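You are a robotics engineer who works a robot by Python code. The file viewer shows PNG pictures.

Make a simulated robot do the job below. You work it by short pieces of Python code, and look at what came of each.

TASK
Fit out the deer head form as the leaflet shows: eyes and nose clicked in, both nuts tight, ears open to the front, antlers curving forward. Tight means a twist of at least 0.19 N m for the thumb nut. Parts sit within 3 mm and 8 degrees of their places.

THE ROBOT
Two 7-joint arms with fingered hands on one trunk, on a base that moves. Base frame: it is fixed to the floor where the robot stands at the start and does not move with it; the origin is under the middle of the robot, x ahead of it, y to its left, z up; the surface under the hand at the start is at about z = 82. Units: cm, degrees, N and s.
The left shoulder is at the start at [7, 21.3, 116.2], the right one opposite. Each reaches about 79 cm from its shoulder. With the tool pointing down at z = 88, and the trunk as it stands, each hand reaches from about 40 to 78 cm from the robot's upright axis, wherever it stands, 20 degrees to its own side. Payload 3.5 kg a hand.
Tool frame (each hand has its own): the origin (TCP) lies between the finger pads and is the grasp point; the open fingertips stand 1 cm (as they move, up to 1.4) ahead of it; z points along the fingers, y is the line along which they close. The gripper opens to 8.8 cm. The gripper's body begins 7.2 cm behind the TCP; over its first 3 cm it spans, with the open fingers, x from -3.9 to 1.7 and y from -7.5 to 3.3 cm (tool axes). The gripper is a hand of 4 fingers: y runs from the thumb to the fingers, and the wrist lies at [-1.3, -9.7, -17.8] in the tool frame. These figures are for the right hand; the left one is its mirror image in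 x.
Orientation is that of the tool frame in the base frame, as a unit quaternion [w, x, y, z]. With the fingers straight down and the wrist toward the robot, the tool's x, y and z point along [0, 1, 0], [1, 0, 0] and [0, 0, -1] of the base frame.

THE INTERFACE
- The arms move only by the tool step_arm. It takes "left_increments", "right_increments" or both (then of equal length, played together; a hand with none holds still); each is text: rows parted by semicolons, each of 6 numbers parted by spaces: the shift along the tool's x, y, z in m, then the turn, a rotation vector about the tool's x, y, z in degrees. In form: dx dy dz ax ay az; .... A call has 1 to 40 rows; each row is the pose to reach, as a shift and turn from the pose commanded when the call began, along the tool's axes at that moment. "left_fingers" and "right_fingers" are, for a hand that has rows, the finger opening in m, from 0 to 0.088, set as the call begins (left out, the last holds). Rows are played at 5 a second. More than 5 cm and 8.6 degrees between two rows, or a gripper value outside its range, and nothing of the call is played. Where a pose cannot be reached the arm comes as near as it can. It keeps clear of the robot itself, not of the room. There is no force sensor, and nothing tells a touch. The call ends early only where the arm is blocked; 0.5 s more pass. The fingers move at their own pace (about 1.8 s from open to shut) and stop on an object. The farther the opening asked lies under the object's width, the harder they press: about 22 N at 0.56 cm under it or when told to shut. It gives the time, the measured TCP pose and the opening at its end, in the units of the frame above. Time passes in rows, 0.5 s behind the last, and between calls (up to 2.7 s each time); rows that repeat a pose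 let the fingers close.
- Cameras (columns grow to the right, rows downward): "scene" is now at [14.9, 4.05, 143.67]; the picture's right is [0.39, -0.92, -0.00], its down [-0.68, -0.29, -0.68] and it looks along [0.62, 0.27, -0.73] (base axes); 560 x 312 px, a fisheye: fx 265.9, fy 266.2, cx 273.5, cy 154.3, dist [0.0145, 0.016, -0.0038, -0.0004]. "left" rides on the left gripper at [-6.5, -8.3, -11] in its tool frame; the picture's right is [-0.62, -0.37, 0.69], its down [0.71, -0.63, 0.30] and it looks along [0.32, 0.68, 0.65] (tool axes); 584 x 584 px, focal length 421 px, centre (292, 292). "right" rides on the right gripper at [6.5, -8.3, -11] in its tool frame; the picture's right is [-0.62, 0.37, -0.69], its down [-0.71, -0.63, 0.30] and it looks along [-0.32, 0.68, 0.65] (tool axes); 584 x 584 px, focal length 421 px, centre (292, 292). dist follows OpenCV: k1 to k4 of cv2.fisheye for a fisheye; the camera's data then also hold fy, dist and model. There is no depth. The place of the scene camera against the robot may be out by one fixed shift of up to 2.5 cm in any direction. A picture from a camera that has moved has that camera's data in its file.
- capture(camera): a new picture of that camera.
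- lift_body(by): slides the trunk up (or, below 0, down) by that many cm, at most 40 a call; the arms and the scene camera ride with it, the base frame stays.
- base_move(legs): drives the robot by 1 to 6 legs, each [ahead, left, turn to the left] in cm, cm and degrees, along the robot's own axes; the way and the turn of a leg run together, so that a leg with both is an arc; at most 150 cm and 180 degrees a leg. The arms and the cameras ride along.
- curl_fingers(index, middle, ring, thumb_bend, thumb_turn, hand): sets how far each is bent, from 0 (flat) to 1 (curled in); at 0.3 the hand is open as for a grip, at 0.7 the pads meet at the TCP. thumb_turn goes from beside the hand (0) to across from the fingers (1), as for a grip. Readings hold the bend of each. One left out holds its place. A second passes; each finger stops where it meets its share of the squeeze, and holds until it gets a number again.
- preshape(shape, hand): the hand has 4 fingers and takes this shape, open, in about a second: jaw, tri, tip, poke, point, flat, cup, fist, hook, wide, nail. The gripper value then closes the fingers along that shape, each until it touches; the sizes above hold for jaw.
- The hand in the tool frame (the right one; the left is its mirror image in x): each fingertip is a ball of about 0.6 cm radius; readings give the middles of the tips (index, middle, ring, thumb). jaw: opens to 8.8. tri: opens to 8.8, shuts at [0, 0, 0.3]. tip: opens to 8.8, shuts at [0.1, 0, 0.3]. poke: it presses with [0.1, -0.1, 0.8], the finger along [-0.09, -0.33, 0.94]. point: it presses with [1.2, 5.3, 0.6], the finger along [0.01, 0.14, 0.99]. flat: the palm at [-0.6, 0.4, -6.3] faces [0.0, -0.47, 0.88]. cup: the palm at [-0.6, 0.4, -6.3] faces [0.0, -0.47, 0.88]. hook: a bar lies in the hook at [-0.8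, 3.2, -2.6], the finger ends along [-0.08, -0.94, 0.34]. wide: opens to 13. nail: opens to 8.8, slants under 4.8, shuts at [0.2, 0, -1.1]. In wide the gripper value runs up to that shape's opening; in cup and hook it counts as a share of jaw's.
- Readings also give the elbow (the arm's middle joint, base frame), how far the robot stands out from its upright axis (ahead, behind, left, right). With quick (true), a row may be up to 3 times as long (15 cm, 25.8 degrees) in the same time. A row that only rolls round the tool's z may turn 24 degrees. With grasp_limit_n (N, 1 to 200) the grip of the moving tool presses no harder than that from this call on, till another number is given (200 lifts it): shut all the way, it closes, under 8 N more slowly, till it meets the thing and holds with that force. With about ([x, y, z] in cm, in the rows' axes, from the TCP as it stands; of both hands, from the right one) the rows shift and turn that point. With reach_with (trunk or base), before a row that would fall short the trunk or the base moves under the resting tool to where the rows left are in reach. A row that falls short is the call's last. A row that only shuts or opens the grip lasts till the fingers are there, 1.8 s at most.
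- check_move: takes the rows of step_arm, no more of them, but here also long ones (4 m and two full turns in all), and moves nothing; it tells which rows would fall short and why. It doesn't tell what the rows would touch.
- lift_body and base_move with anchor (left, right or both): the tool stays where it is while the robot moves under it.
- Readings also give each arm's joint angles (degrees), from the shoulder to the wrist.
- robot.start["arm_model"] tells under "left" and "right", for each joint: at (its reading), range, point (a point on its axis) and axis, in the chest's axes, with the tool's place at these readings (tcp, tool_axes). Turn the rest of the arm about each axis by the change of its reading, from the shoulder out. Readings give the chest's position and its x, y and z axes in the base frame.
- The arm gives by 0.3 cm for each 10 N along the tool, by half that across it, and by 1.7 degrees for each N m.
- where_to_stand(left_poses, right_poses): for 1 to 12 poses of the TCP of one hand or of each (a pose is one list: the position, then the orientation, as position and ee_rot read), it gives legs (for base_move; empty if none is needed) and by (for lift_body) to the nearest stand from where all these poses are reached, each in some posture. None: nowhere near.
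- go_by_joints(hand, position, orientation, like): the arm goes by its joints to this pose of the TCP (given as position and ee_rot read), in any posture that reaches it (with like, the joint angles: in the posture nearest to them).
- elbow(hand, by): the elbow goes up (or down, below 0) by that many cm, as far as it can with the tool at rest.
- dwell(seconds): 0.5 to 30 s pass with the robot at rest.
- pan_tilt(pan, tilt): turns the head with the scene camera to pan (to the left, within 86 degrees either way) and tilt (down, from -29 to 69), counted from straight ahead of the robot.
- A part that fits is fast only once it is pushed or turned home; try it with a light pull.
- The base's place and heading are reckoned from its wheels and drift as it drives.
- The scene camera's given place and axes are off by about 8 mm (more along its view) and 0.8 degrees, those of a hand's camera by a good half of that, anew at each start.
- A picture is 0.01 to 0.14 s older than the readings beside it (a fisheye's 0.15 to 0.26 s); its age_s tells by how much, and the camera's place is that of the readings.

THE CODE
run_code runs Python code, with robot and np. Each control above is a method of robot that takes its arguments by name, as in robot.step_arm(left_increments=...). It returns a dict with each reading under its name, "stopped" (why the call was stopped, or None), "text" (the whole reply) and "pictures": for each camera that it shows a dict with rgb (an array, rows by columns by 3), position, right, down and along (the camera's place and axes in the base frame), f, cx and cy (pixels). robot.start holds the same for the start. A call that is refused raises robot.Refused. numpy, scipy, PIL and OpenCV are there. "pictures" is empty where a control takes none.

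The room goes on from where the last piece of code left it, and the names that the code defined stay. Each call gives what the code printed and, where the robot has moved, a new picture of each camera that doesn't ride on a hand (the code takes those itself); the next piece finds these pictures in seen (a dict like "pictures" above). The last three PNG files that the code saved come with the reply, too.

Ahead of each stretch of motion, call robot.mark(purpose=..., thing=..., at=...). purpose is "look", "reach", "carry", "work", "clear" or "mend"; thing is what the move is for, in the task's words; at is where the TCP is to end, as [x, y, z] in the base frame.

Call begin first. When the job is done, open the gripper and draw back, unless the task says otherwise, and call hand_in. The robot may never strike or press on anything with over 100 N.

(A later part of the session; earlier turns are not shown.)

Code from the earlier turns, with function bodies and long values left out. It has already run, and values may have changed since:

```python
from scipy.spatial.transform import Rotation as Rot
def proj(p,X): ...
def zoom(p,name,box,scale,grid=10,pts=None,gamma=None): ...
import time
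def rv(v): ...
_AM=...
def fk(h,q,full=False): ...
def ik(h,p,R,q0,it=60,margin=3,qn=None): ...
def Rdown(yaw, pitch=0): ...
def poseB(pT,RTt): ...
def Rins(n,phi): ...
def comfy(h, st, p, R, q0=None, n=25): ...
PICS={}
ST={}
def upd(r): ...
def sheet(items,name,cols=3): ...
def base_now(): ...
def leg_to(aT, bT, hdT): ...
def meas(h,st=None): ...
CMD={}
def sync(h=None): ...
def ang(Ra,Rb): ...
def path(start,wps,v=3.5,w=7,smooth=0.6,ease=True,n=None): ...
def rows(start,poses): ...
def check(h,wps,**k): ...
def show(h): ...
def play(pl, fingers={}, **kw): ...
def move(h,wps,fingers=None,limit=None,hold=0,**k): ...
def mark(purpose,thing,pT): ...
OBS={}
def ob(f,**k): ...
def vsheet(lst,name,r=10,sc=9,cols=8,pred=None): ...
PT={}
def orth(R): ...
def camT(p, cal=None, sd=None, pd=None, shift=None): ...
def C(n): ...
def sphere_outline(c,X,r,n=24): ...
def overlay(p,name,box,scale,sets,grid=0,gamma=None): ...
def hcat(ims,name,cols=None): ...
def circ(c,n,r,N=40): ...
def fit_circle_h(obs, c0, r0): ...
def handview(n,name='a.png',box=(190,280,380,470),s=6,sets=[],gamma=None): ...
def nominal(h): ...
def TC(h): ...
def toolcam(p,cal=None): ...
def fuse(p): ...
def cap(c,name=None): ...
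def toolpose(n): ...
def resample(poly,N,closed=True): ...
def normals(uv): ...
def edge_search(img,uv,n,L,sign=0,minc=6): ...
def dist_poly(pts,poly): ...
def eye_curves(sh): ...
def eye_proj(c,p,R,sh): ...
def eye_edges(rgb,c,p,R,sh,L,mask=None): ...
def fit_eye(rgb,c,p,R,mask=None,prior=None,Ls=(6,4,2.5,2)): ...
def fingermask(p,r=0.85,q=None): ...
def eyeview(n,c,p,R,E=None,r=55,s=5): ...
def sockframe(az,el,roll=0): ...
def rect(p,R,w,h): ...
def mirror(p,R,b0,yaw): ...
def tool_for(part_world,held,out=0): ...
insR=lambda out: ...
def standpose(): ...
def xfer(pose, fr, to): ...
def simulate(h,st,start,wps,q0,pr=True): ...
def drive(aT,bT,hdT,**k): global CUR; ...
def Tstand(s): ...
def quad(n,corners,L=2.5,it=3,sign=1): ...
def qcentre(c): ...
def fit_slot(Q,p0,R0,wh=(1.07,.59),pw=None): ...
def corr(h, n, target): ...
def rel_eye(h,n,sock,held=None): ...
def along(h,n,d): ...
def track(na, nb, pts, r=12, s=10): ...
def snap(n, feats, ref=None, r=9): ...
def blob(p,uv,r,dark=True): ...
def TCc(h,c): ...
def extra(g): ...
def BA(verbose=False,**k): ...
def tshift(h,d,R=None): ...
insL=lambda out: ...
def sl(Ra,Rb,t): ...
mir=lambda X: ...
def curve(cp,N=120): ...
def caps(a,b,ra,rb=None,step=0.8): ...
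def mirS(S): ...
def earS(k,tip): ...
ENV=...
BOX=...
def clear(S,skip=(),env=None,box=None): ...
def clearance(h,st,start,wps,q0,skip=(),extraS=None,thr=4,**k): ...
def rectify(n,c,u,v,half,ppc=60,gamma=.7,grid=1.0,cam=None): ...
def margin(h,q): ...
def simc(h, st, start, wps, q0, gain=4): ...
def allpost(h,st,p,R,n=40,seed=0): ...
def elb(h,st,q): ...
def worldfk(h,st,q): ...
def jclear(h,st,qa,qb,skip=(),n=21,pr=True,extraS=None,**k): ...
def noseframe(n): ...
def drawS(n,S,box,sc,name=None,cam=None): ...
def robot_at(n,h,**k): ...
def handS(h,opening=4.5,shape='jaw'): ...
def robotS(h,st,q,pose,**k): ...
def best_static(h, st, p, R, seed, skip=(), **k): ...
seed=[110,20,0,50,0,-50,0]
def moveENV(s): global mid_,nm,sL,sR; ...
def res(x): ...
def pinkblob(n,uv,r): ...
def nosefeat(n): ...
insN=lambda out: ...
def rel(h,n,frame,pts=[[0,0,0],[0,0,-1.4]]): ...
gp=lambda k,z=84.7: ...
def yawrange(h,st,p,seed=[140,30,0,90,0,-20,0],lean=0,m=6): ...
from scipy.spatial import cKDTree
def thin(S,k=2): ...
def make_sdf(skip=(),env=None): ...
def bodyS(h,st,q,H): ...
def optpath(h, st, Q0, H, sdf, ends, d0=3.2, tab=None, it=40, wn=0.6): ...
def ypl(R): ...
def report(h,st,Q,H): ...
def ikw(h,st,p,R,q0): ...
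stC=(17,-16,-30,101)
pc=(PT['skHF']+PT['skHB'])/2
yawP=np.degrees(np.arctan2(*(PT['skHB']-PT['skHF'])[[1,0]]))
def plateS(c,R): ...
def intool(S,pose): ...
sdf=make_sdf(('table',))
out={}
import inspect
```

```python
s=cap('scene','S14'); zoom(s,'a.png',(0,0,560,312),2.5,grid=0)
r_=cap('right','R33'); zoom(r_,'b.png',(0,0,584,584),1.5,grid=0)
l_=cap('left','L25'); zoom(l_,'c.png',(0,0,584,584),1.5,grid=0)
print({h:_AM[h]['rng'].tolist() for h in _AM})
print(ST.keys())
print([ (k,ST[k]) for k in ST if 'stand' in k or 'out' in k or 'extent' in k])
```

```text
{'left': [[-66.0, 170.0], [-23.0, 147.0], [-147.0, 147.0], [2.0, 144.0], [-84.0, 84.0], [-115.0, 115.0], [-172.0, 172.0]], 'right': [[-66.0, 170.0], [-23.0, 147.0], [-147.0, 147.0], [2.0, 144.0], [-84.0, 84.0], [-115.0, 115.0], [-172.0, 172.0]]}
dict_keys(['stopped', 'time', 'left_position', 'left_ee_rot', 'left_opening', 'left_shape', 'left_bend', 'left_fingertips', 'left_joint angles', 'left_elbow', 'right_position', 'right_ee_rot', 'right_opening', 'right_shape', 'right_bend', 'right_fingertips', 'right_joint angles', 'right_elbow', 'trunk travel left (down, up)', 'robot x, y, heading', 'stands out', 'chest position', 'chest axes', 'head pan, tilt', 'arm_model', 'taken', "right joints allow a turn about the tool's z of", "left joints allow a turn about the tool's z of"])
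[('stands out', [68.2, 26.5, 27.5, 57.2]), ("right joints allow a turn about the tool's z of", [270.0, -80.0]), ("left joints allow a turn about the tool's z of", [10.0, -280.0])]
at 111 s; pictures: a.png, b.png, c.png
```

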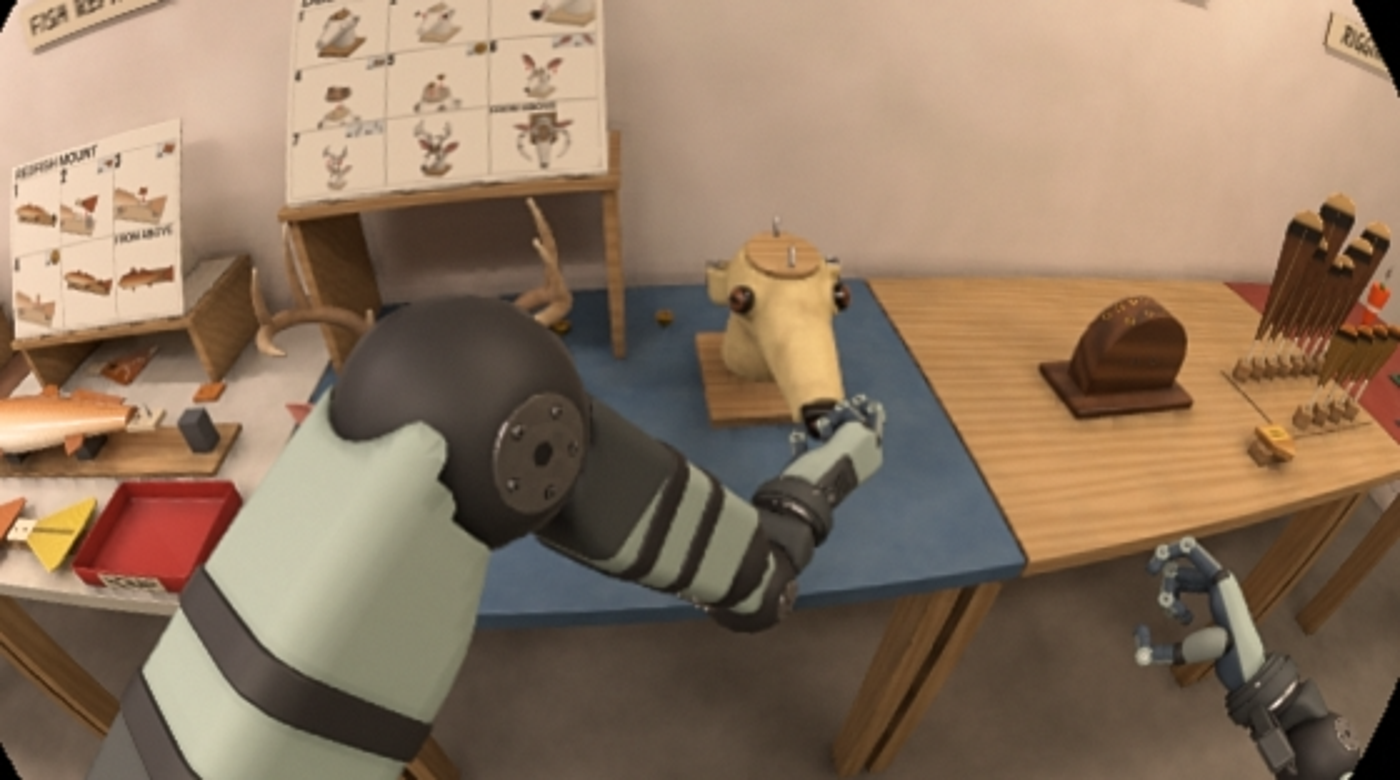

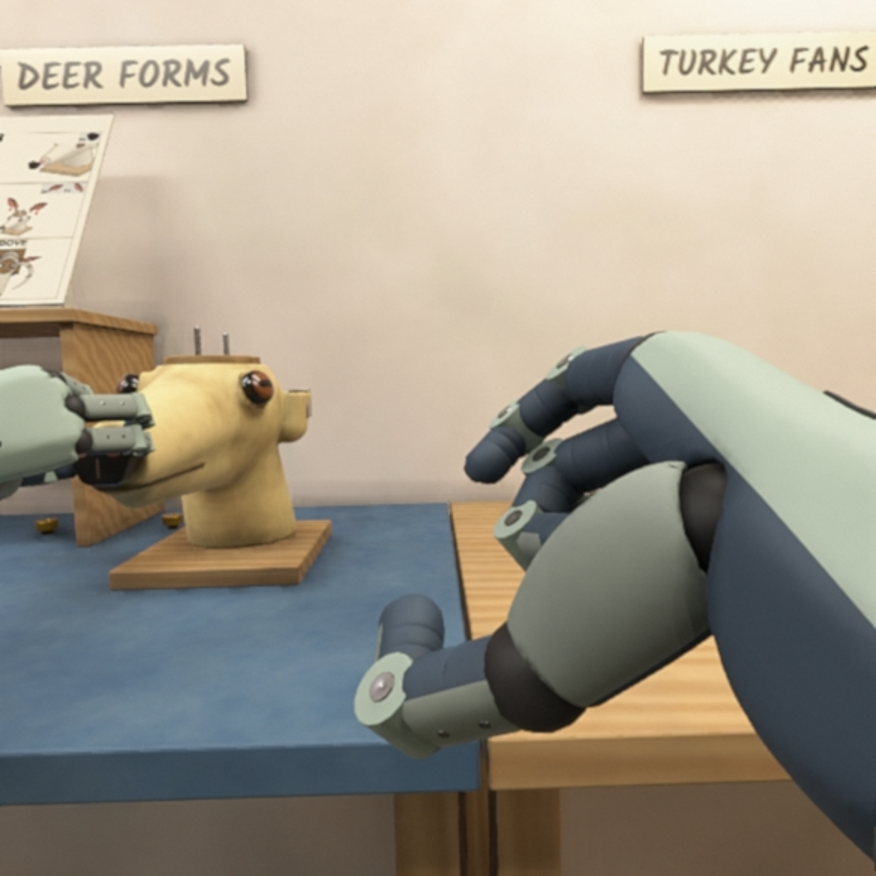

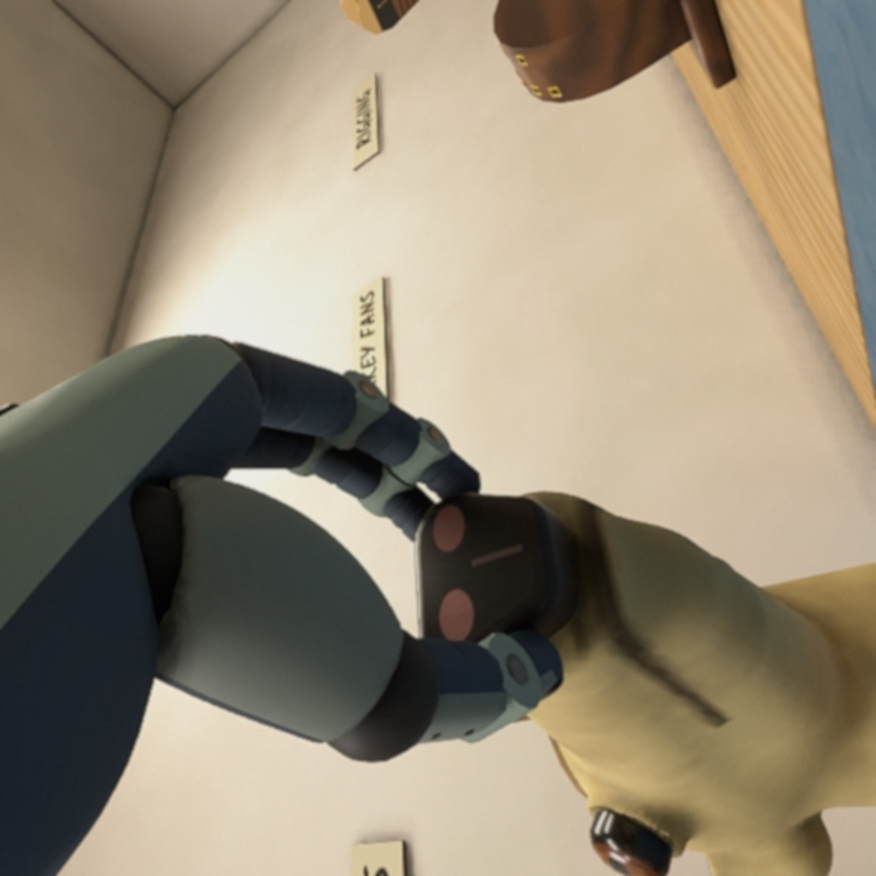

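```python
lc=np.array([90,11.5,125.])
res=[]
for n in PICS:
    try:
        c=C(n);d=lc-c['position']
        if d@c['along']<5: continue
        uv=proj(c,lc);H_,W_=PICS[n]['rgb'].shape[:2]
        if 0<uv[0]<W_ and 0<uv[1]<H_: res.append((round(c['f']/np.linalg.norm(d),2),n,uv.round()))
    except Exception as e: pass
print(sorted(res,key=lambda x:-x[0])[:8])
pc=np.array([95.9,18,84.])
res=[]
for n in PICS:
    try:
        c=C(n);d=pc-c['position']
        if d@c['along']<5: continue
        uv=proj(c,pc);H_,W_=PICS[n]['rgb'].shape[:2]
        if 0<uv[0]<W_ and 0<uv[1]<H_: res.append((round(c['f']/np.linalg.norm(d),2),n,uv.round()))
    except Exception as e: pass
print(sorted(res,key=lambda x:-x[0])[:12])
print({k:list(OBS[k]) for k in ['skHF','skHB','pedL','pedR','nut1','nut2']})
```

```text
[(np.float64(7.76), 'L0', array([79., 57.])), (np.float64(5.22), 'R26', array([  2., 142.])), (np.float64(3.53), 'S11', array([148.,  20.])), (np.float64(3.52), 'S9', array([148.,  21.])), (np.float64(3.52), 'S10', array([148.,  21.])), (np.float64(3.41), 'S2', array([89.,  2.])), (np.float64(3.06), 'S14', array([167.,  21.])), (np.float64(3.05), 'S12', array([167.,  21.]))]
[(np.float64(6.85), 'R3', array([248., 423.])), (np.float64(6.5), 'R16', array([262., 420.])), (np.float64(6.39), 'R2', array([117., 142.])), (np.float64(6.19), 'R4', array([241.,  97.])), (np.float64(5.58), 'L0', array([293., 247.])), (np.float64(5.58), 'R23', array([ 34., 392.])), (np.float64(5.57), 'R22', array([ 31., 392.])), (np.float64(5.53), 'R25', array([ 32., 393.])), (np.float64(5.52), 'R21', array([ 30., 393.])), (np.float64(5.5), 'R24', array([ 35., 391.])), (np.float64(5.37), 'R20', array([ 19., 396.])), (np.float64(5.31), 'L1', array([338., 147.]))]
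{'skHF': ['R2', 'R3', 'S0', 'L1'], 'skHB': ['R2', 'R3', 'R4', 'L0', 'L1'], 'pedL': ['R2', 'R3', 'L1'], 'pedR': ['R2', 'R4', 'L0', 'L1'], 'nut1': ['R1', 'R2', 'R4', 'S9', 'R27'], 'nut2': ['R1', 'R2', 'S0', 'S2', 'S4', 'S9', 'L8', 'S12']}
at 111 s; pictures: none, as the robot has not moved
```

```python
zoom(PICS['L0'],'a.png',(0,0,584,584),2,grid=0)
hcat([zoom(PICS['R3'],None,(178,353,318,493),5,grid=0,gamma=.7),zoom(PICS['R2'],None,(47,72,187,212),5,grid=0,gamma=.7),zoom(PICS['L1'],None,(268,77,408,217),5,grid=0,gamma=.7),zoom(PICS['R4'],None,(171,27,311,167),5,grid=0,gamma=.7)],'b.png',2)
zoom(PICS['S14'],'c.png',(110,0,250,85),10,grid=0)
```

```text
at 111 s; pictures: a.png, b.png, c.png
```

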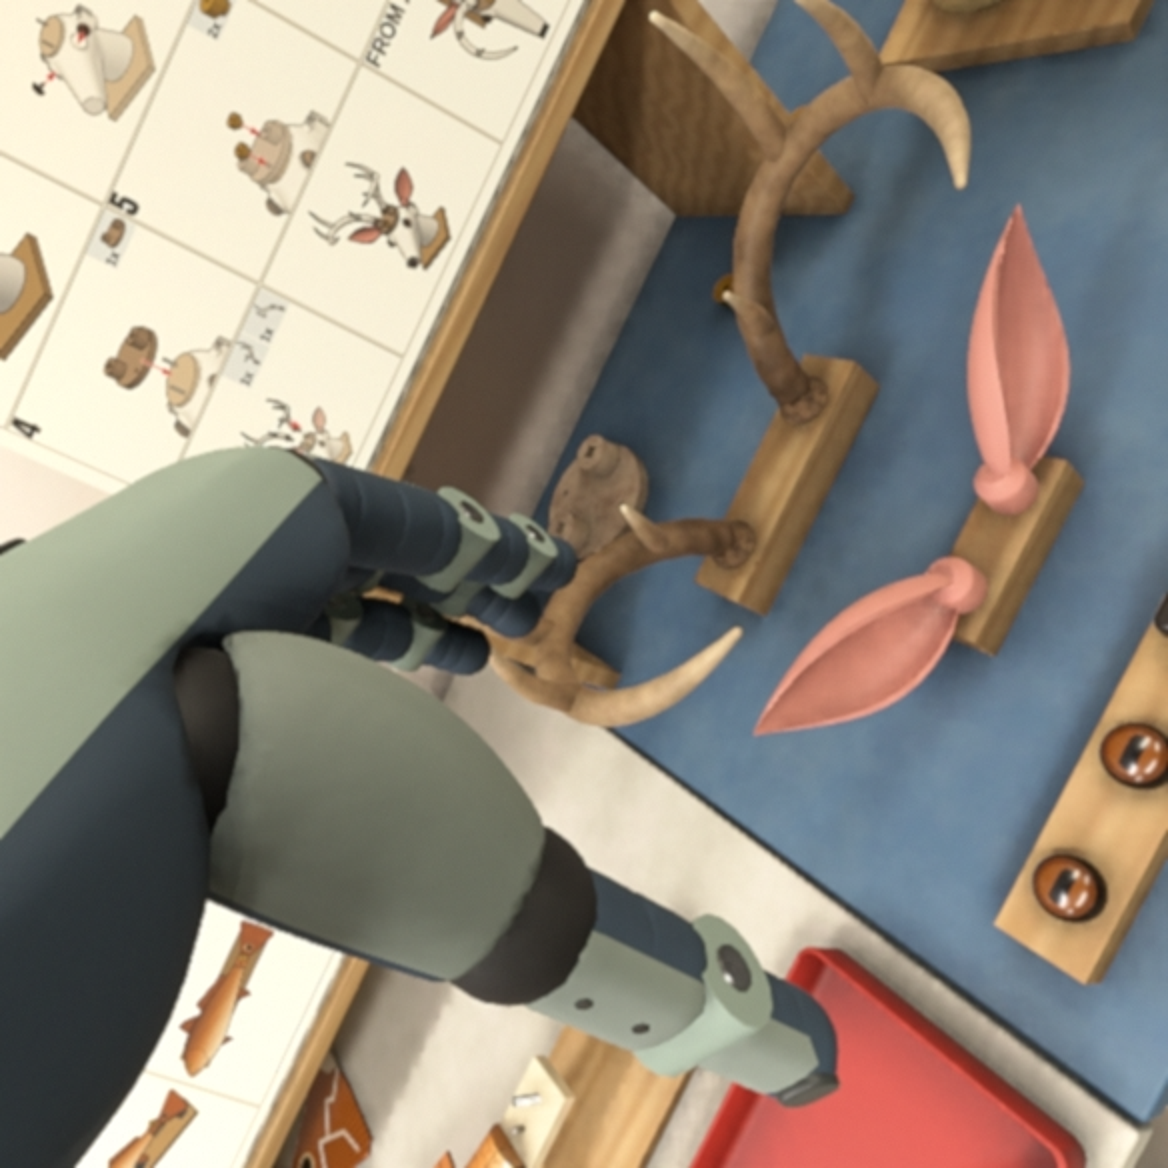

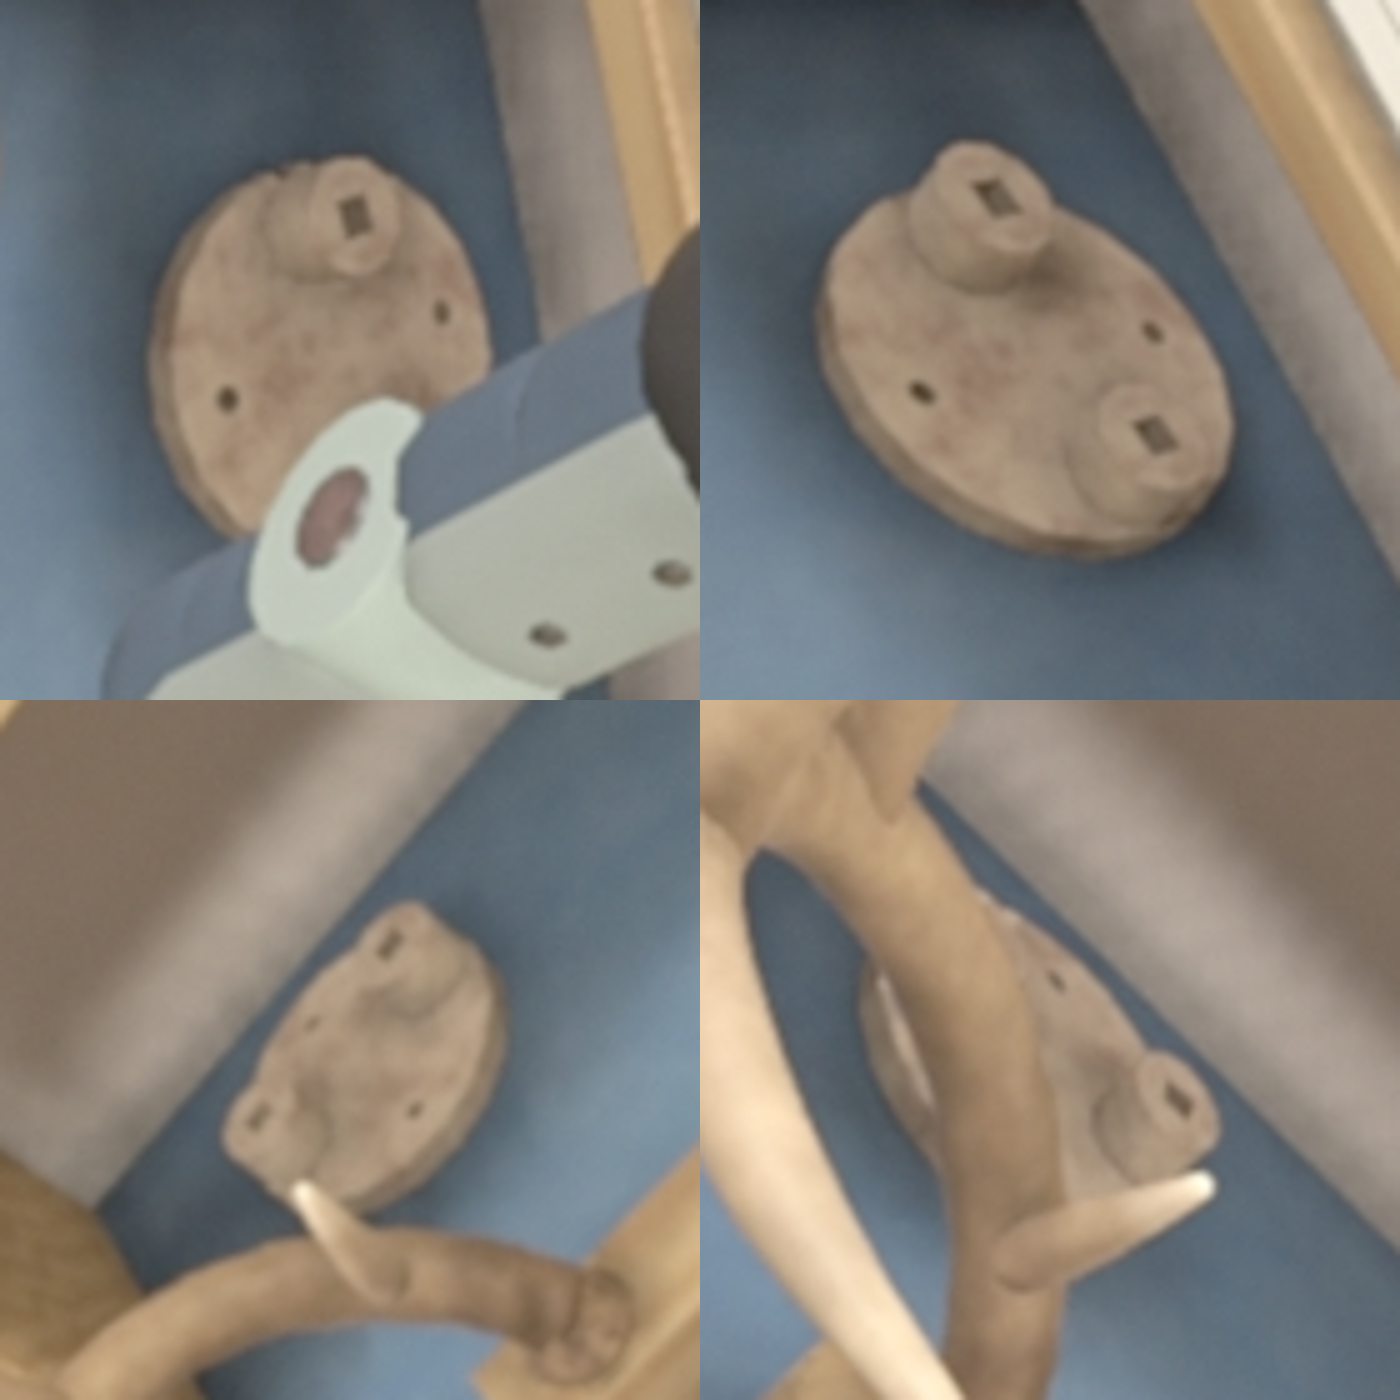

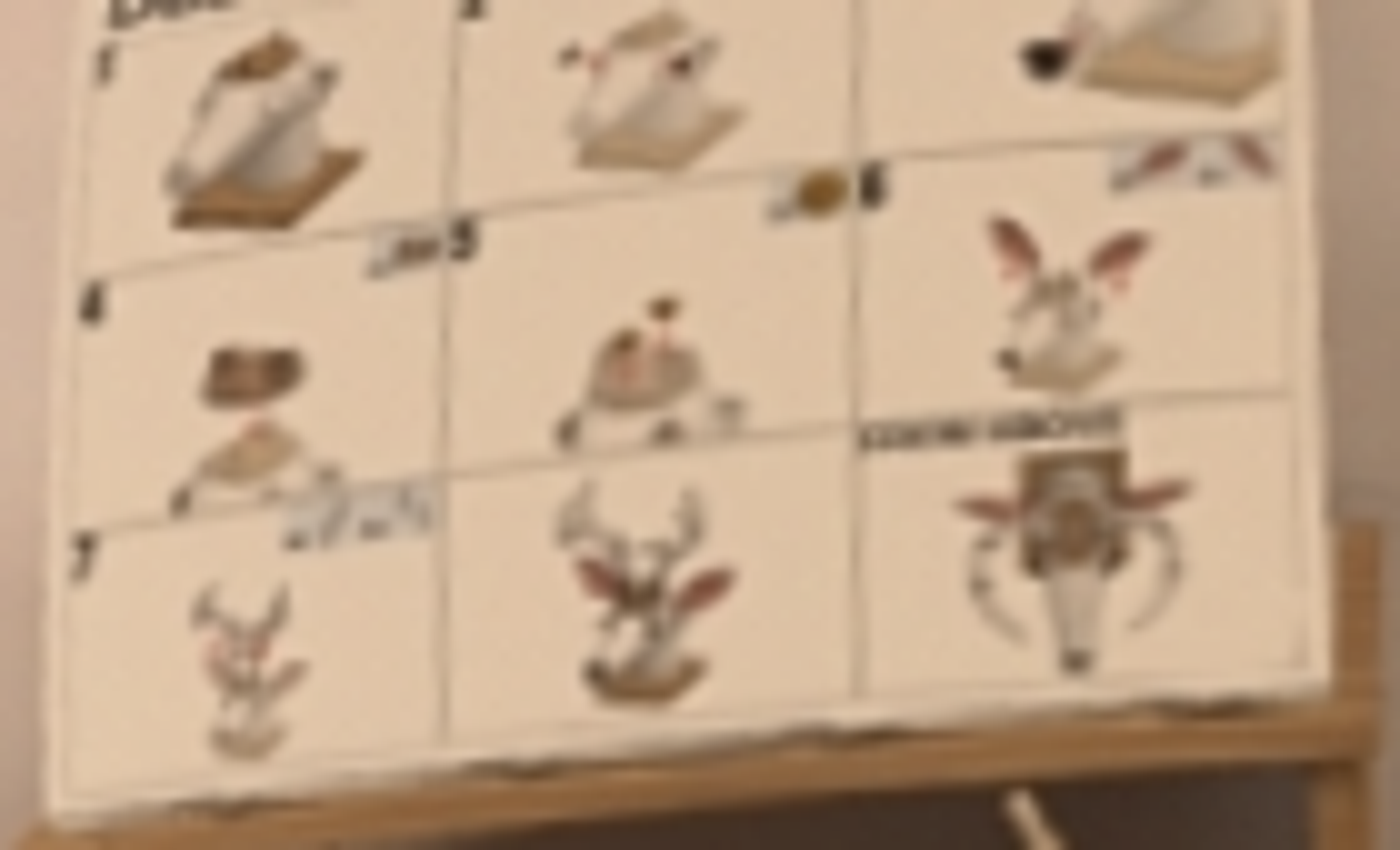

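```python
for k in out:
    G,Q,Hp=out[k];print(k,G[0],ypl(G[1]));report('left',stC,Q,Hp)
for k in ENV: print(k,ENV[k].shape,ENV[k][:,:3].min(0).round(1),ENV[k][:,:3].max(0).round(1))
print(ST['trunk travel left (down, up)'])
# right hand riding along
qR=np.array(ST['right_joint angles']);st4=standpose()
for t in (0,.5,.75,1):
  for z in (st4[3],101):
    st=tuple(np.array(st4[:3])*(1-t)+np.array(stC[:3])*t)+(z,)
    RS=robotS('right',st,qR,worldfk('right',st,qR));print(t,z,{k:(round(float((S[:,2]-S[:,3]).min()),1),S[(S[:,2]-S[:,3]).argmin(),:2].round(),round(float(clear(S)['table']),1)) for k,S in RS.items()})
```

```text
pedR [96.43 14.51 85.  ] [12. 12.  0.]
[96.4 14.5 86.1] [12. 12.  0.] shelf 1.0 low 83.3 [125.  26. -50.  68. -23.  -3.  19.]
[94.3 13.7 86.8] [10. 13. -0.] shelf 2.0 low 83.9 [129.  23. -53.  77. -25.   3.  16.]
[92.5 13.  87.8] [ 8. 13. -1.] shelf 2.5 low 84.9 [132.  20. -55.  83. -27.   5.  13.]
[90.8 12.2 88.8] [ 6. 12. -2.] antR 2.5 low 86.0 [134.  17. -57.  88. -30.   4.  10.]
[89.2 11.4 89.9] [ 4. 11. -4.] antR 2.3 low 87.0 [136.  14. -59.  92. -31.   3.   7.]
[87.5 10.6 90.9] [ 1.  9. -6.] antR 2.2 low 88.0 [138.  10. -60.  95. -33.   2.   4.]
[85.9 10.  91.9] [-3.  7. -9.] antR 2.4 low 88.8 [139.   7. -62.  98. -35.   0.   0.]
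[84.3  9.5 92.8] [ -7.   5. -12.] shelf 2.7 low 89.7 [141.   4. -64. 101. -37.  -2.  -5.]
[82.8  9.1 93.8] [-11.   3. -14.] shelf 2.7 low 90.6 [142.   2. -66. 103. -40.  -4. -10.]
[81.3  8.8 94.8] [-15.   0. -16.] shelf 2.6 low 91.5 [144.   0. -68. 104. -43.  -7. -15.]
[79.8  8.7 96. ] [-19.  -2. -18.] shelf 2.4 low 92.5 [145.  -1. -70. 105. -45. -11. -19.]
[78.3  8.7 97.2] [-23.  -5. -18.] antL 2.4 low 93.5 [147.  -2. -71. 105. -48. -16. -23.]
[76.7  8.9 98.3] [-26.  -8. -19.] antL 2.2 low 94.5 [149.  -3. -73. 105. -50. -20. -27.]
[74.9  9.3 99.3] [-28. -11. -18.] antR 2.3 low 95.4 [150.  -4. -75. 105. -52. -25. -30.]
[ 72.9   9.7 100.1] [-31. -13. -17.] antR 2.5 low 95.8 [152.  -5. -77. 106. -55. -29. -32.]
[ 70.8  10.  100.9] [-33. -15. -16.] antL 2.8 low 95.8 [154.  -6. -79. 108. -56. -32. -35.]
pedL [95.51 21.58 85.  ] [28. 12. -0.]
[95.5 21.6 86.1] [28. 12.  0.] shelf 1.2 low 83.4 [130.  35. -40.  65.  -1.  -9.  14.]
[93.9 21.  86.8] [28. 15. -0.] shelf 2.2 low 83.7 [135.  31. -41.  75.   0.  -2.  15.]
[92.4 20.4 87.7] [29. 17. -1.] shelf 3.0 low 84.3 [138.  28. -42.  82.   2.   2.  15.]
[91.  19.8 88.6] [30. 18. -1.] shelf 3.7 low 85.1 [140.  25. -43.  88.   4.   6.  16.]
[89.7 19.2 89.6] [30. 20. -2.] antL 3.7 low 85.9 [142.  21. -43.  93.   7.   8.  18.]
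[88.3 18.6 90.7] [31. 21. -3.] antL 3.7 low 86.7 [144.  18. -44.  97.   9.   9.  19.]
[87.  18.  91.8] [32. 22. -5.] antR 3.6 low 87.7 [145.  15. -44. 101.  11.   9.  21.]
[85.7 17.4 92.9] [33. 22. -6.] antR 3.2 low 88.6 [147.  12. -43. 104.  14.   9.  22.]
[84.3 16.8 94.1] [34. 23. -7.] antR 2.9 low 89.6 [148.   8. -43. 107.  16.   8.  24.]
[82.9 16.3 95.3] [35. 23. -8.] antL 2.8 low 90.7 [149.   5. -43. 110.  18.   6.  25.]
[81.5 15.8 96.5] [ 36.  24. -10.] antR 2.7 low 91.8 [151.   1. -42. 112.  20.   4.  26.]
[79.9 15.4 97.9] [ 37.  24. -12.] shelf 2.4 low 93.0 [152.  -2. -42. 114.  22.   1.  27.]
[78.2 15.  99.3] [ 39.  24. -14.] antL 2.3 low 94.2 [154.  -6. -42. 116.  24.  -2.  27.]
[ 76.2  14.8 100.7] [ 41.  24. -16.] antL 1.9 low 95.3 [155. -10. -42. 118.  26.  -6.  27.]
[ 73.9  14.9 101.9] [ 43.  25. -19.] antL 2.2 low 95.8 [156. -13. -42. 120.  28. -10.  27.]
[ 71.3  15.  102.8] [ 45.  25. -22.] antL 2.6 low 95.8 [157. -17. -42. 122.  30. -14.  27.]
antR (87, 4) [59.7 -5.8 86.3] [ 77.9   6.5 110.2]
antL (87, 4) [59.9 17.5 86.3] [ 78.1  30.  110.2]
earR (73, 4) [60.2 -3.  86. ] [62.6  8.9 94.3]
earL (73, 4) [60.1 14.9 86. ] [62.6 27.  94.4]
form (77, 4) [ 55.8 -37.7  86. ] [ 80.  -23.5 105.3]
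[-65.7, 18.3]
0 109.24 {'hand': (93.2, array([ 15., -59.]), 18.1), 'wrist': (92.5, array([  3., -61.]), 31.0), 'fore': (92.4, array([  3., -61.]), 37.5), 'upper': (103.5, array([-15., -62.]), 53.2)}
0 101 {'hand': (85.0, array([ 15., -59.]), 12.3), 'wrist': (84.3, array([  3., -61.]), 28.5), 'fore': (84.2, array([  3., -61.]), 35.5), 'upper': (95.3, array([-15., -62.]), 49.8)}
0.5 109.24 {'hand': (93.2, array([ 23., -64.]), 13.4), 'wrist': (92.5, array([ 11., -65.]), 23.9), 'fore': (92.4, array([ 11., -65.]), 30.1), 'upper': (103.5, array([ -7., -64.]), 43.5)}
0.5 101 {'hand': (85.0, array([ 23., -64.]), 6.7), 'wrist': (84.3, array([ 11., -65.]), 20.7), 'fore': (84.2, array([ 11., -65.]), 27.6), 'upper': (95.3, array([ -7., -64.]), 39.5)}
0.75 109.24 {'hand': (93.2, array([ 27., -67.]), 12.1), 'wrist': (92.5, array([ 15., -67.]), 20.6), 'fore': (92.4, array([ 15., -67.]), 26.6), 'upper': (103.5, array([ -3., -64.]), 39.0)}
0.75 101 {'hand': (85.0, array([ 27., -67.]), 4.1), 'wrist': (84.3, array([ 15., -67.]), 16.9), 'fore': (84.2, array([ 15., -67.]), 23.8), 'upper': (95.3, array([ -3., -64.]), 34.5)}
1 109.24 {'hand': (93.2, array([ 31., -69.]), 11.9), 'wrist': (92.5, array([ 19., -69.]), 17.6), 'fore': (92.4, array([ 19., -69.]), 23.2), 'upper': (103.5, array([  1., -65.]), 34.7)}
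1 101 {'hand': (85.0, array([ 31., -69.]), 3.7), 'wrist': (84.3, array([ 19., -69.]), 13.2), 'fore': (84.2, array([ 19., -69.]), 19.9), 'upper': (95.3, array([  1., -65.]), 29.6)}
at 111 s; pictures: none, as the robot has not moved
```

```python
import time;t0=time.time()
pL=np.array([PT['pedL'][0],PT['pedL'][1],84.7])
res=[]
for st in [(17,-16,-30,101),(17,-16,-30,109),(17,-16,-30,116),(15,-10,-17,109),(15,-10,-17,102)]:
  for yaw in (67,82,97,110):
    for lean in (-30,-40,-50,-60):
        R=Rdown(yaw)@rv([0,-lean,0])
        best=None
        for sd in ([140,20,-30,80,60,20,20],[60,20,0,80,0,0,0],[90,40,-60,80,60,0,0]):
            b=best_static('left',st,pL,R,sd,skip=('table',))
            if b and (best is None or (min(b[1][2],15),b[1][0])>(min(best[1][2],15),best[1][0])): best=b
        print(st,yaw,lean,R[:,2].round(2),best)
print(time.time()-t0)
```

```text
(17, -16, -30, 101) 67 -30 [-0.46  0.2  -0.87] None
(17, -16, -30, 101) 67 -40 [-0.59  0.25 -0.77] None
(17, -16, -30, 101) 67 -50 [-0.71  0.3  -0.64] None
(17, -16, -30, 101) 67 -60 [-0.8   0.34 -0.5 ] None
(17, -16, -30, 101) 82 -30 [-0.5   0.07 -0.87] None
(17, -16, -30, 101) 82 -40 [-0.64  0.09 -0.77] None
(17, -16, -30, 101) 82 -50 [-0.76  0.11 -0.64] None
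(17, -16, -30, 101) 82 -60 [-0.86  0.12 -0.5 ] None
(17, -16, -30, 101) 97 -30 [-0.5  -0.06 -0.87] None
(17, -16, -30, 101) 97 -40 [-0.64 -0.08 -0.77] None
(17, -16, -30, 101) 97 -50 [-0.76 -0.09 -0.64] None
(17, -16, -30, 101) 97 -60 [-0.86 -0.11 -0.5 ] None
(17, -16, -30, 101) 110 -30 [-0.47 -0.17 -0.87] None
(17, -16, -30, 101) 110 -40 [-0.6  -0.22 -0.77] None
(17, -16, -30, 101) 110 -50 [-0.72 -0.26 -0.64] None
(17, -16, -30, 101) 110 -60 [-0.81 -0.3  -0.5 ] None
(17, -16, -30, 109) 67 -30 [-0.46  0.2  -0.87] None
(17, -16, -30, 109) 67 -40 [-0.59  0.25 -0.77] None
(17, -16, -30, 109) 67 -50 [-0.71  0.3  -0.64] None
(17, -16, -30, 109) 67 -60 [-0.8   0.34 -0.5 ] None
(17, -16, -30, 109) 82 -30 [-0.5   0.07 -0.87] None
(17, -16, -30, 109) 82 -40 [-0.64  0.09 -0.77] None
(17, -16, -30, 109) 82 -50 [-0.76  0.11 -0.64] None
(17, -16, -30, 109) 82 -60 [-0.86  0.12 -0.5 ] None
(17, -16, -30, 109) 97 -30 [-0.5  -0.06 -0.87] None
(17, -16, -30, 109) 97 -40 [-0.64 -0.08 -0.77] None
(17, -16, -30, 109) 97 -50 [-0.76 -0.09 -0.64] None
(17, -16, -30, 109) 97 -60 [-0.86 -0.11 -0.5 ] None
(17, -16, -30, 109) 110 -30 [-0.47 -0.17 -0.87] None
(17, -16, -30, 109) 110 -40 [-0.6  -0.22 -0.77] None
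(17, -16, -30, 109) 110 -50 [-0.72 -0.26 -0.64] None
(17, -16, -30, 109) 110 -60 [-0.81 -0.3  -0.5 ] None
(17, -16, -30, 116) 67 -30 [-0.46  0.2  -0.87] None
(17, -16, -30, 116) 67 -40 [-0.59  0.25 -0.77] None
(17, -16, -30, 116) 67 -50 [-0.71  0.3  -0.64] None
(17, -16, -30, 116) 67 -60 [-0.8   0.34 -0.5 ] None
(17, -16, -30, 116) 82 -30 [-0.5   0.07 -0.87] None
(17, -16, -30, 116) 82 -40 [-0.64  0.09 -0.77] None
(17, -16, -30, 116) 82 -50 [-0.76  0.11 -0.64] None
(17, -16, -30, 116) 82 -60 [-0.86  0.12 -0.5 ] None
(17, -16, -30, 116) 97 -30 [-0.5  -0.06 -0.87] None
(17, -16, -30, 116) 97 -40 [-0.64 -0.08 -0.77] None
(17, -16, -30, 116) 97 -50 [-0.76 -0.09 -0.64] None
(17, -16, -30, 116) 97 -60 [-0.86 -0.11 -0.5 ] None
(17, -16, -30, 116) 110 -30 [-0.47 -0.17 -0.87] None
(17, -16, -30, 116) 110 -40 [-0.6  -0.22 -0.77] None
(17, -16, -30, 116) 110 -50 [-0.72 -0.26 -0.64] None
(17, -16, -30, 116) 110 -60 [-0.81 -0.3  -0.5 ] None
(15, -10, -17, 109) 67 -30 [-0.46  0.2  -0.87] None
(15, -10, -17, 109) 67 -40 [-0.59  0.25 -0.77] None
(15, -10, -17, 109) 67 -50 [-0.71  0.3  -0.64] None
(15, -10, -17, 109) 67 -60 [-0.8   0.34 -0.5 ] None
(15, -10, -17, 109) 82 -30 [-0.5   0.07 -0.87] None
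(15, -10, -17, 109) 82 -40 [-0.64  0.09 -0.77] None
(15, -10, -17, 109) 82 -50 [-0.76  0.11 -0.64] None
(15, -10, -17, 109) 82 -60 [-0.86  0.12 -0.5 ] None
(15, -10, -17, 109) 97 -30 [-0.5  -0.06 -0.87] None
(15, -10, -17, 109) 97 -40 [-0.64 -0.08 -0.77] None
(15, -10, -17, 109) 97 -50 [-0.76 -0.09 -0.64] None
(15, -10, -17, 109) 97 -60 [-0.86 -0.11 -0.5 ] None
(15, -10, -17, 109) 110 -30 [-0.47 -0.17 -0.87] None
(15, -10, -17, 109) 110 -40 [-0.6  -0.22 -0.77] None
(15, -10, -17, 109) 110 -50 [-0.72 -0.26 -0.64] None
(15, -10, -17, 109) 110 -60 [-0.81 -0.3  -0.5 ] None
(15, -10, -17, 102) 67 -30 [-0.46  0.2  -0.87] None
(15, -10, -17, 102) 67 -40 [-0.59  0.25 -0.77] None
(15, -10, -17, 102) 67 -50 [-0.71  0.3  -0.64] None
(15, -10, -17, 102) 67 -60 [-0.8   0.34 -0.5 ] None
(15, -10, -17, 102) 82 -30 [-0.5   0.07 -0.87] None
(15, -10, -17, 102) 82 -40 [-0.64  0.09 -0.77] None
(15, -10, -17, 102) 82 -50 [-0.76  0.11 -0.64] None
(15, -10, -17, 102) 82 -60 [-0.86  0.12 -0.5 ] None
(15, -10, -17, 102) 97 -30 [-0.5  -0.06 -0.87] None
(15, -10, -17, 102) 97 -40 [-0.64 -0.08 -0.77] None
(15, -10, -17, 102) 97 -50 [-0.76 -0.09 -0.64] None
(15, -10, -17, 102) 97 -60 [-0.86 -0.11 -0.5 ] None
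(15, -10, -17, 102) 110 -30 [-0.47 -0.17 -0.87] None
(15, -10, -17, 102) 110 -40 [-0.6  -0.22 -0.77] None
(15, -10, -17, 102) 110 -50 [-0.72 -0.26 -0.64] None
(15, -10, -17, 102) 110 -60 [-0.81 -0.3  -0.5 ] None
9.70046877861023
at 111 s; pictures: none, as the robot has not moved
```

```python
t0=time.time()
for st in [(17,-16,-30,101),(17,-16,-30,109),(17,-16,-30,116),(15,-10,-17,109)]:
  for yaw in (67,82,97):
    for lean in (30,40,50,60):
        R=Rdown(yaw)@rv([0,-lean,0])
        best=None
        for sd in ([140,20,-30,80,60,20,20],[60,20,0,80,0,0,0],[90,40,-60,80,60,0,0]):
            b=best_static('left',st,pL,R,sd,skip=('table',))
            if b and (best is None or (min(b[1][2],15),b[1][0])>(min(best[1][2],15),best[1][0])): best=b
        print(st,yaw,lean,R[:,2].round(2),best)
print(time.time()-t0)
```

```text
(17, -16, -30, 101) 67 30 [ 0.46 -0.2  -0.87] (0.0, (3.0, ('wrist', 'shelf'), 40, array([130.,  35., -37.,  68.,   4., -10.,  60.])))
(17, -16, -30, 101) 67 40 [ 0.59 -0.25 -0.77] (-2.4, (0.9, ('wrist', 'antL'), 46, array([113.,  23., -65.,  72., -26.,   9.,  95.])))
(17, -16, -30, 101) 67 50 [ 0.71 -0.3  -0.64] (-3.3, (-1.6, ('wrist', 'antL'), 50, array([118.,  27., -57.,  78., -20.,  19.,  91.])))
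(17, -16, -30, 101) 67 60 [ 0.8  -0.34 -0.5 ] (-3.3, (-3.3, ('wrist', 'antL'), 17, array([153.,  63., -24.,  81.,   3.,  26.,  38.])))
(17, -16, -30, 101) 82 30 [ 0.5  -0.07 -0.87] (-1.2, (2.3, ('fore', 'shelf'), 49, array([121.,  28., -41.,  65.,   7., -18.,  82.])))
(17, -16, -30, 101) 82 40 [ 0.64 -0.09 -0.77] (-1.5, (3.5, ('fore', 'shelf'), 35, array([135.,  45., -13.,  70.,  34.,   5.,  58.])))
(17, -16, -30, 101) 82 50 [ 0.76 -0.11 -0.64] (-1.3, (2.2, ('hand', 'antL'), 30, array([140.,  53.,  -8.,  76.,  33.,  21.,  57.])))
(17, -16, -30, 101) 82 60 [ 0.86 -0.12 -0.5 ] (-2.2, (0.7, ('wrist', 'antL'), 30, array([140.,  55., -12.,  81.,  26.,  32.,  63.])))
(17, -16, -30, 101) 97 30 [ 0.5   0.06 -0.87] (-2.2, (1.2, ('upper', 'antR'), 51, array([116.,  30., -27.,  53.,  30., -30.,  80.])))
(17, -16, -30, 101) 97 40 [ 0.64  0.08 -0.77] (-2.1, (2.1, ('fore', 'shelf'), 31, array([123.,  44.,   3.,  57.,  53.,   1.,  63.])))
(17, -16, -30, 101) 97 50 [ 0.76  0.09 -0.64] (-2.8, (2.8, ('fore', 'shelf'), 21, array([113.,  66.,  52.,  62.,  63.,  41.,  45.])))
(17, -16, -30, 101) 97 60 [ 0.86  0.11 -0.5 ] (-3.3, (1.6, ('upper', 'antL'), 28, array([113.,  70.,  49.,  70.,  56.,  51.,  51.])))
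(17, -16, -30, 109) 67 30 [ 0.46 -0.2  -0.87] (1.2, (2.4, ('wrist', 'shelf'), 54, array([116.,  37., -34.,  64.,   1.,  -3.,  67.])))
(17, -16, -30, 109) 67 40 [ 0.59 -0.25 -0.77] (0.1, (1.1, ('wrist', 'antL'), 51, array([105.,  28., -53.,  69., -17.,  13.,  94.])))
(17, -16, -30, 109) 67 50 [ 0.71 -0.3  -0.64] (-3.1, (-1.6, ('wrist', 'antL'), 55, array([115.,  40., -36.,  73.,  -8.,  22.,  77.])))
(17, -16, -30, 109) 67 60 [ 0.8  -0.34 -0.5 ] (-3.5, (-3.3, ('wrist', 'antL'), 44, array([126.,  64., -12.,  74.,  -5.,  30.,  43.])))
(17, -16, -30, 109) 82 30 [ 0.5  -0.07 -0.87] (-1.4, (1.6, ('fore', 'shelf'), 52, array([109.,  29., -39.,  61.,   4., -13.,  90.])))
(17, -16, -30, 109) 82 40 [ 0.64 -0.09 -0.77] (-1.6, (3.5, ('fore', 'shelf'), 54, array([116.,  39., -21.,  68.,  20.,   5.,  77.])))
(17, -16, -30, 109) 82 50 [ 0.76 -0.11 -0.64] (-2.1, (2.2, ('hand', 'antL'), 49, array([121.,  54.,  -3.,  71.,  27.,  24.,  63.])))
(17, -16, -30, 109) 82 60 [ 0.86 -0.12 -0.5 ] (-1.6, (0.7, ('wrist', 'antL'), 51, array([119.,  55.,  -4.,  74.,  21.,  36.,  69.])))
(17, -16, -30, 109) 97 30 [ 0.5   0.06 -0.87] (-2.4, (1.3, ('fore', 'shelf'), 47, array([104.,  31., -24.,  49.,  26., -26.,  87.])))
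(17, -16, -30, 109) 97 40 [ 0.64  0.08 -0.77] (-3.1, (2.3, ('fore', 'antR'), 46, array([109.,  37., -10.,  57.,  38.,  -5.,  83.])))
(17, -16, -30, 109) 97 50 [ 0.76  0.09 -0.64] (-3.3, (3.1, ('fore', 'shelf'), 32, array([81., 69., 85., 59., 52., 51., 34.])))
(17, -16, -30, 109) 97 60 [ 0.86  0.11 -0.5 ] (-3.3, (2.0, ('wrist', 'antR'), 41, array([87., 70., 68., 65., 43., 54., 46.])))
(17, -16, -30, 116) 67 30 [ 0.46 -0.2  -0.87] (1.1, (2.0, ('fore', 'shelf'), 54, array([103.,  43., -19.,  56.,   6.,  -0.,  63.])))
(17, -16, -30, 116) 67 40 [ 0.59 -0.25 -0.77] (0.1, (1.1, ('wrist', 'antL'), 57, array([ 95.,  34., -40.,  61.,  -9.,  14.,  92.])))
(17, -16, -30, 116) 67 50 [ 0.71 -0.3  -0.64] (-3.1, (-1.6, ('wrist', 'antL'), 61, array([101.,  46., -21.,  63.,  -4.,  24.,  74.])))
(17, -16, -30, 116) 67 60 [ 0.8  -0.34 -0.5 ] (-3.3, (-3.3, ('wrist', 'antL'), 61, array([99., 60.,  0., 63., -9., 33., 54.])))
(17, -16, -30, 116) 82 30 [ 0.5  -0.07 -0.87] (-1.3, (1.4, ('fore', 'shelf'), 51, array([ 96.,  32., -33.,  53.,   6., -11.,  93.])))
(17, -16, -30, 116) 82 40 [ 0.64 -0.09 -0.77] (-1.4, (3.4, ('fore', 'antR'), 57, array([100.,  36., -21.,  59.,  14.,   5.,  89.])))
(17, -16, -30, 116) 82 50 [ 0.76 -0.11 -0.64] (-1.5, (2.2, ('hand', 'antL'), 60, array([102.,  52.,   5.,  62.,  23.,  25.,  69.])))
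(17, -16, -30, 116) 82 60 [ 0.86 -0.12 -0.5 ] (-1.1, (0.7, ('wrist', 'antL'), 62, array([98., 52.,  5., 64., 18., 35., 76.])))
(17, -16, -30, 116) 97 30 [ 0.5   0.06 -0.87] (-1.7, (1.2, ('fore', 'shelf'), 33, array([ 89.,  35., -11.,  35.,  31., -25.,  85.])))
(17, -16, -30, 116) 97 40 [ 0.64  0.08 -0.77] (-1.9, (2.4, ('fore', 'antR'), 44, array([93., 38., -3., 46., 36., -5., 86.])))
(17, -16, -30, 116) 97 50 [ 0.76  0.09 -0.64] (-2.4, (3.8, ('fore', 'shelf'), 46, array([ 61.,  65., 100.,  52.,  38.,  52.,  25.])))
(17, -16, -30, 116) 97 60 [ 0.86  0.11 -0.5 ] (-3.5, (2.0, ('wrist', 'antR'), 55, array([63., 66., 86., 57., 29., 55., 36.])))
(15, -10, -17, 109) 67 30 [ 0.46 -0.2  -0.87] (1.4, (3.2, ('wrist', 'shelf'), 42, array([103.,  24.,   2.,  44.,  25., -12.,  52.])))
(15, -10, -17, 109) 67 40 [ 0.59 -0.25 -0.77] (-2.1, (0.7, ('wrist', 'antL'), 51, array([104.,  37.,  25.,  53.,  30.,   9.,  38.])))
(15, -10, -17, 109) 67 50 [ 0.71 -0.3  -0.64] (-3.9, (-1.6, ('wrist', 'antL'), 26, array([ 92.,   3., -57.,  61., -11.,  14., 122.])))
(15, -10, -17, 109) 67 60 [ 0.8  -0.34 -0.5 ] (-4.0, (-3.3, ('wrist', 'antL'), 60, array([105.,  37.,   9.,  64.,   9.,  28.,  59.])))
(15, -10, -17, 109) 82 30 [ 0.5  -0.07 -0.87] (0.7, (3.4, ('fore', 'antR'), 35, array([ 96.,  12., -31.,  37.,  10., -32.,  95.])))
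(15, -10, -17, 109) 82 40 [ 0.64 -0.09 -0.77] (1.4, (3.5, ('fore', 'shelf'), 37, array([98., 27., 27., 39., 45.,  5., 51.])))
(15, -10, -17, 109) 82 50 [ 0.76 -0.11 -0.64] (-1.7, (2.2, ('hand', 'antL'), 48, array([102.,  27.,  14.,  52.,  36.,  13.,  70.])))
(15, -10, -17, 109) 82 60 [ 0.86 -0.12 -0.5 ] (-3.2, (0.7, ('wrist', 'antL'), 51, array([101.,  28.,  13.,  57.,  33.,  26.,  78.])))
(15, -10, -17, 109) 97 30 [ 0.5   0.06 -0.87] None
(15, -10, -17, 109) 97 40 [ 0.64  0.08 -0.77] (-2.3, (-0.0, ('fore', 'antR'), 29, array([ 90.,   6., -47.,  35.,   4., -37., 127.])))
(15, -10, -17, 109) 97 50 [ 0.76  0.09 -0.64] (-3.0, (-1.9, ('fore', 'antR'), 16, array([86., 17., 25., 18., 54.,  1., 66.])))
(15, -10, -17, 109) 97 60 [ 0.86  0.11 -0.5 ] (-4.4, (2.0, ('fore', 'antL'), 41, array([78., 38., 86., 43., 39., 58., 31.])))
28.249162197113037
at 111 s; pictures: none, as the robot has not moved
```

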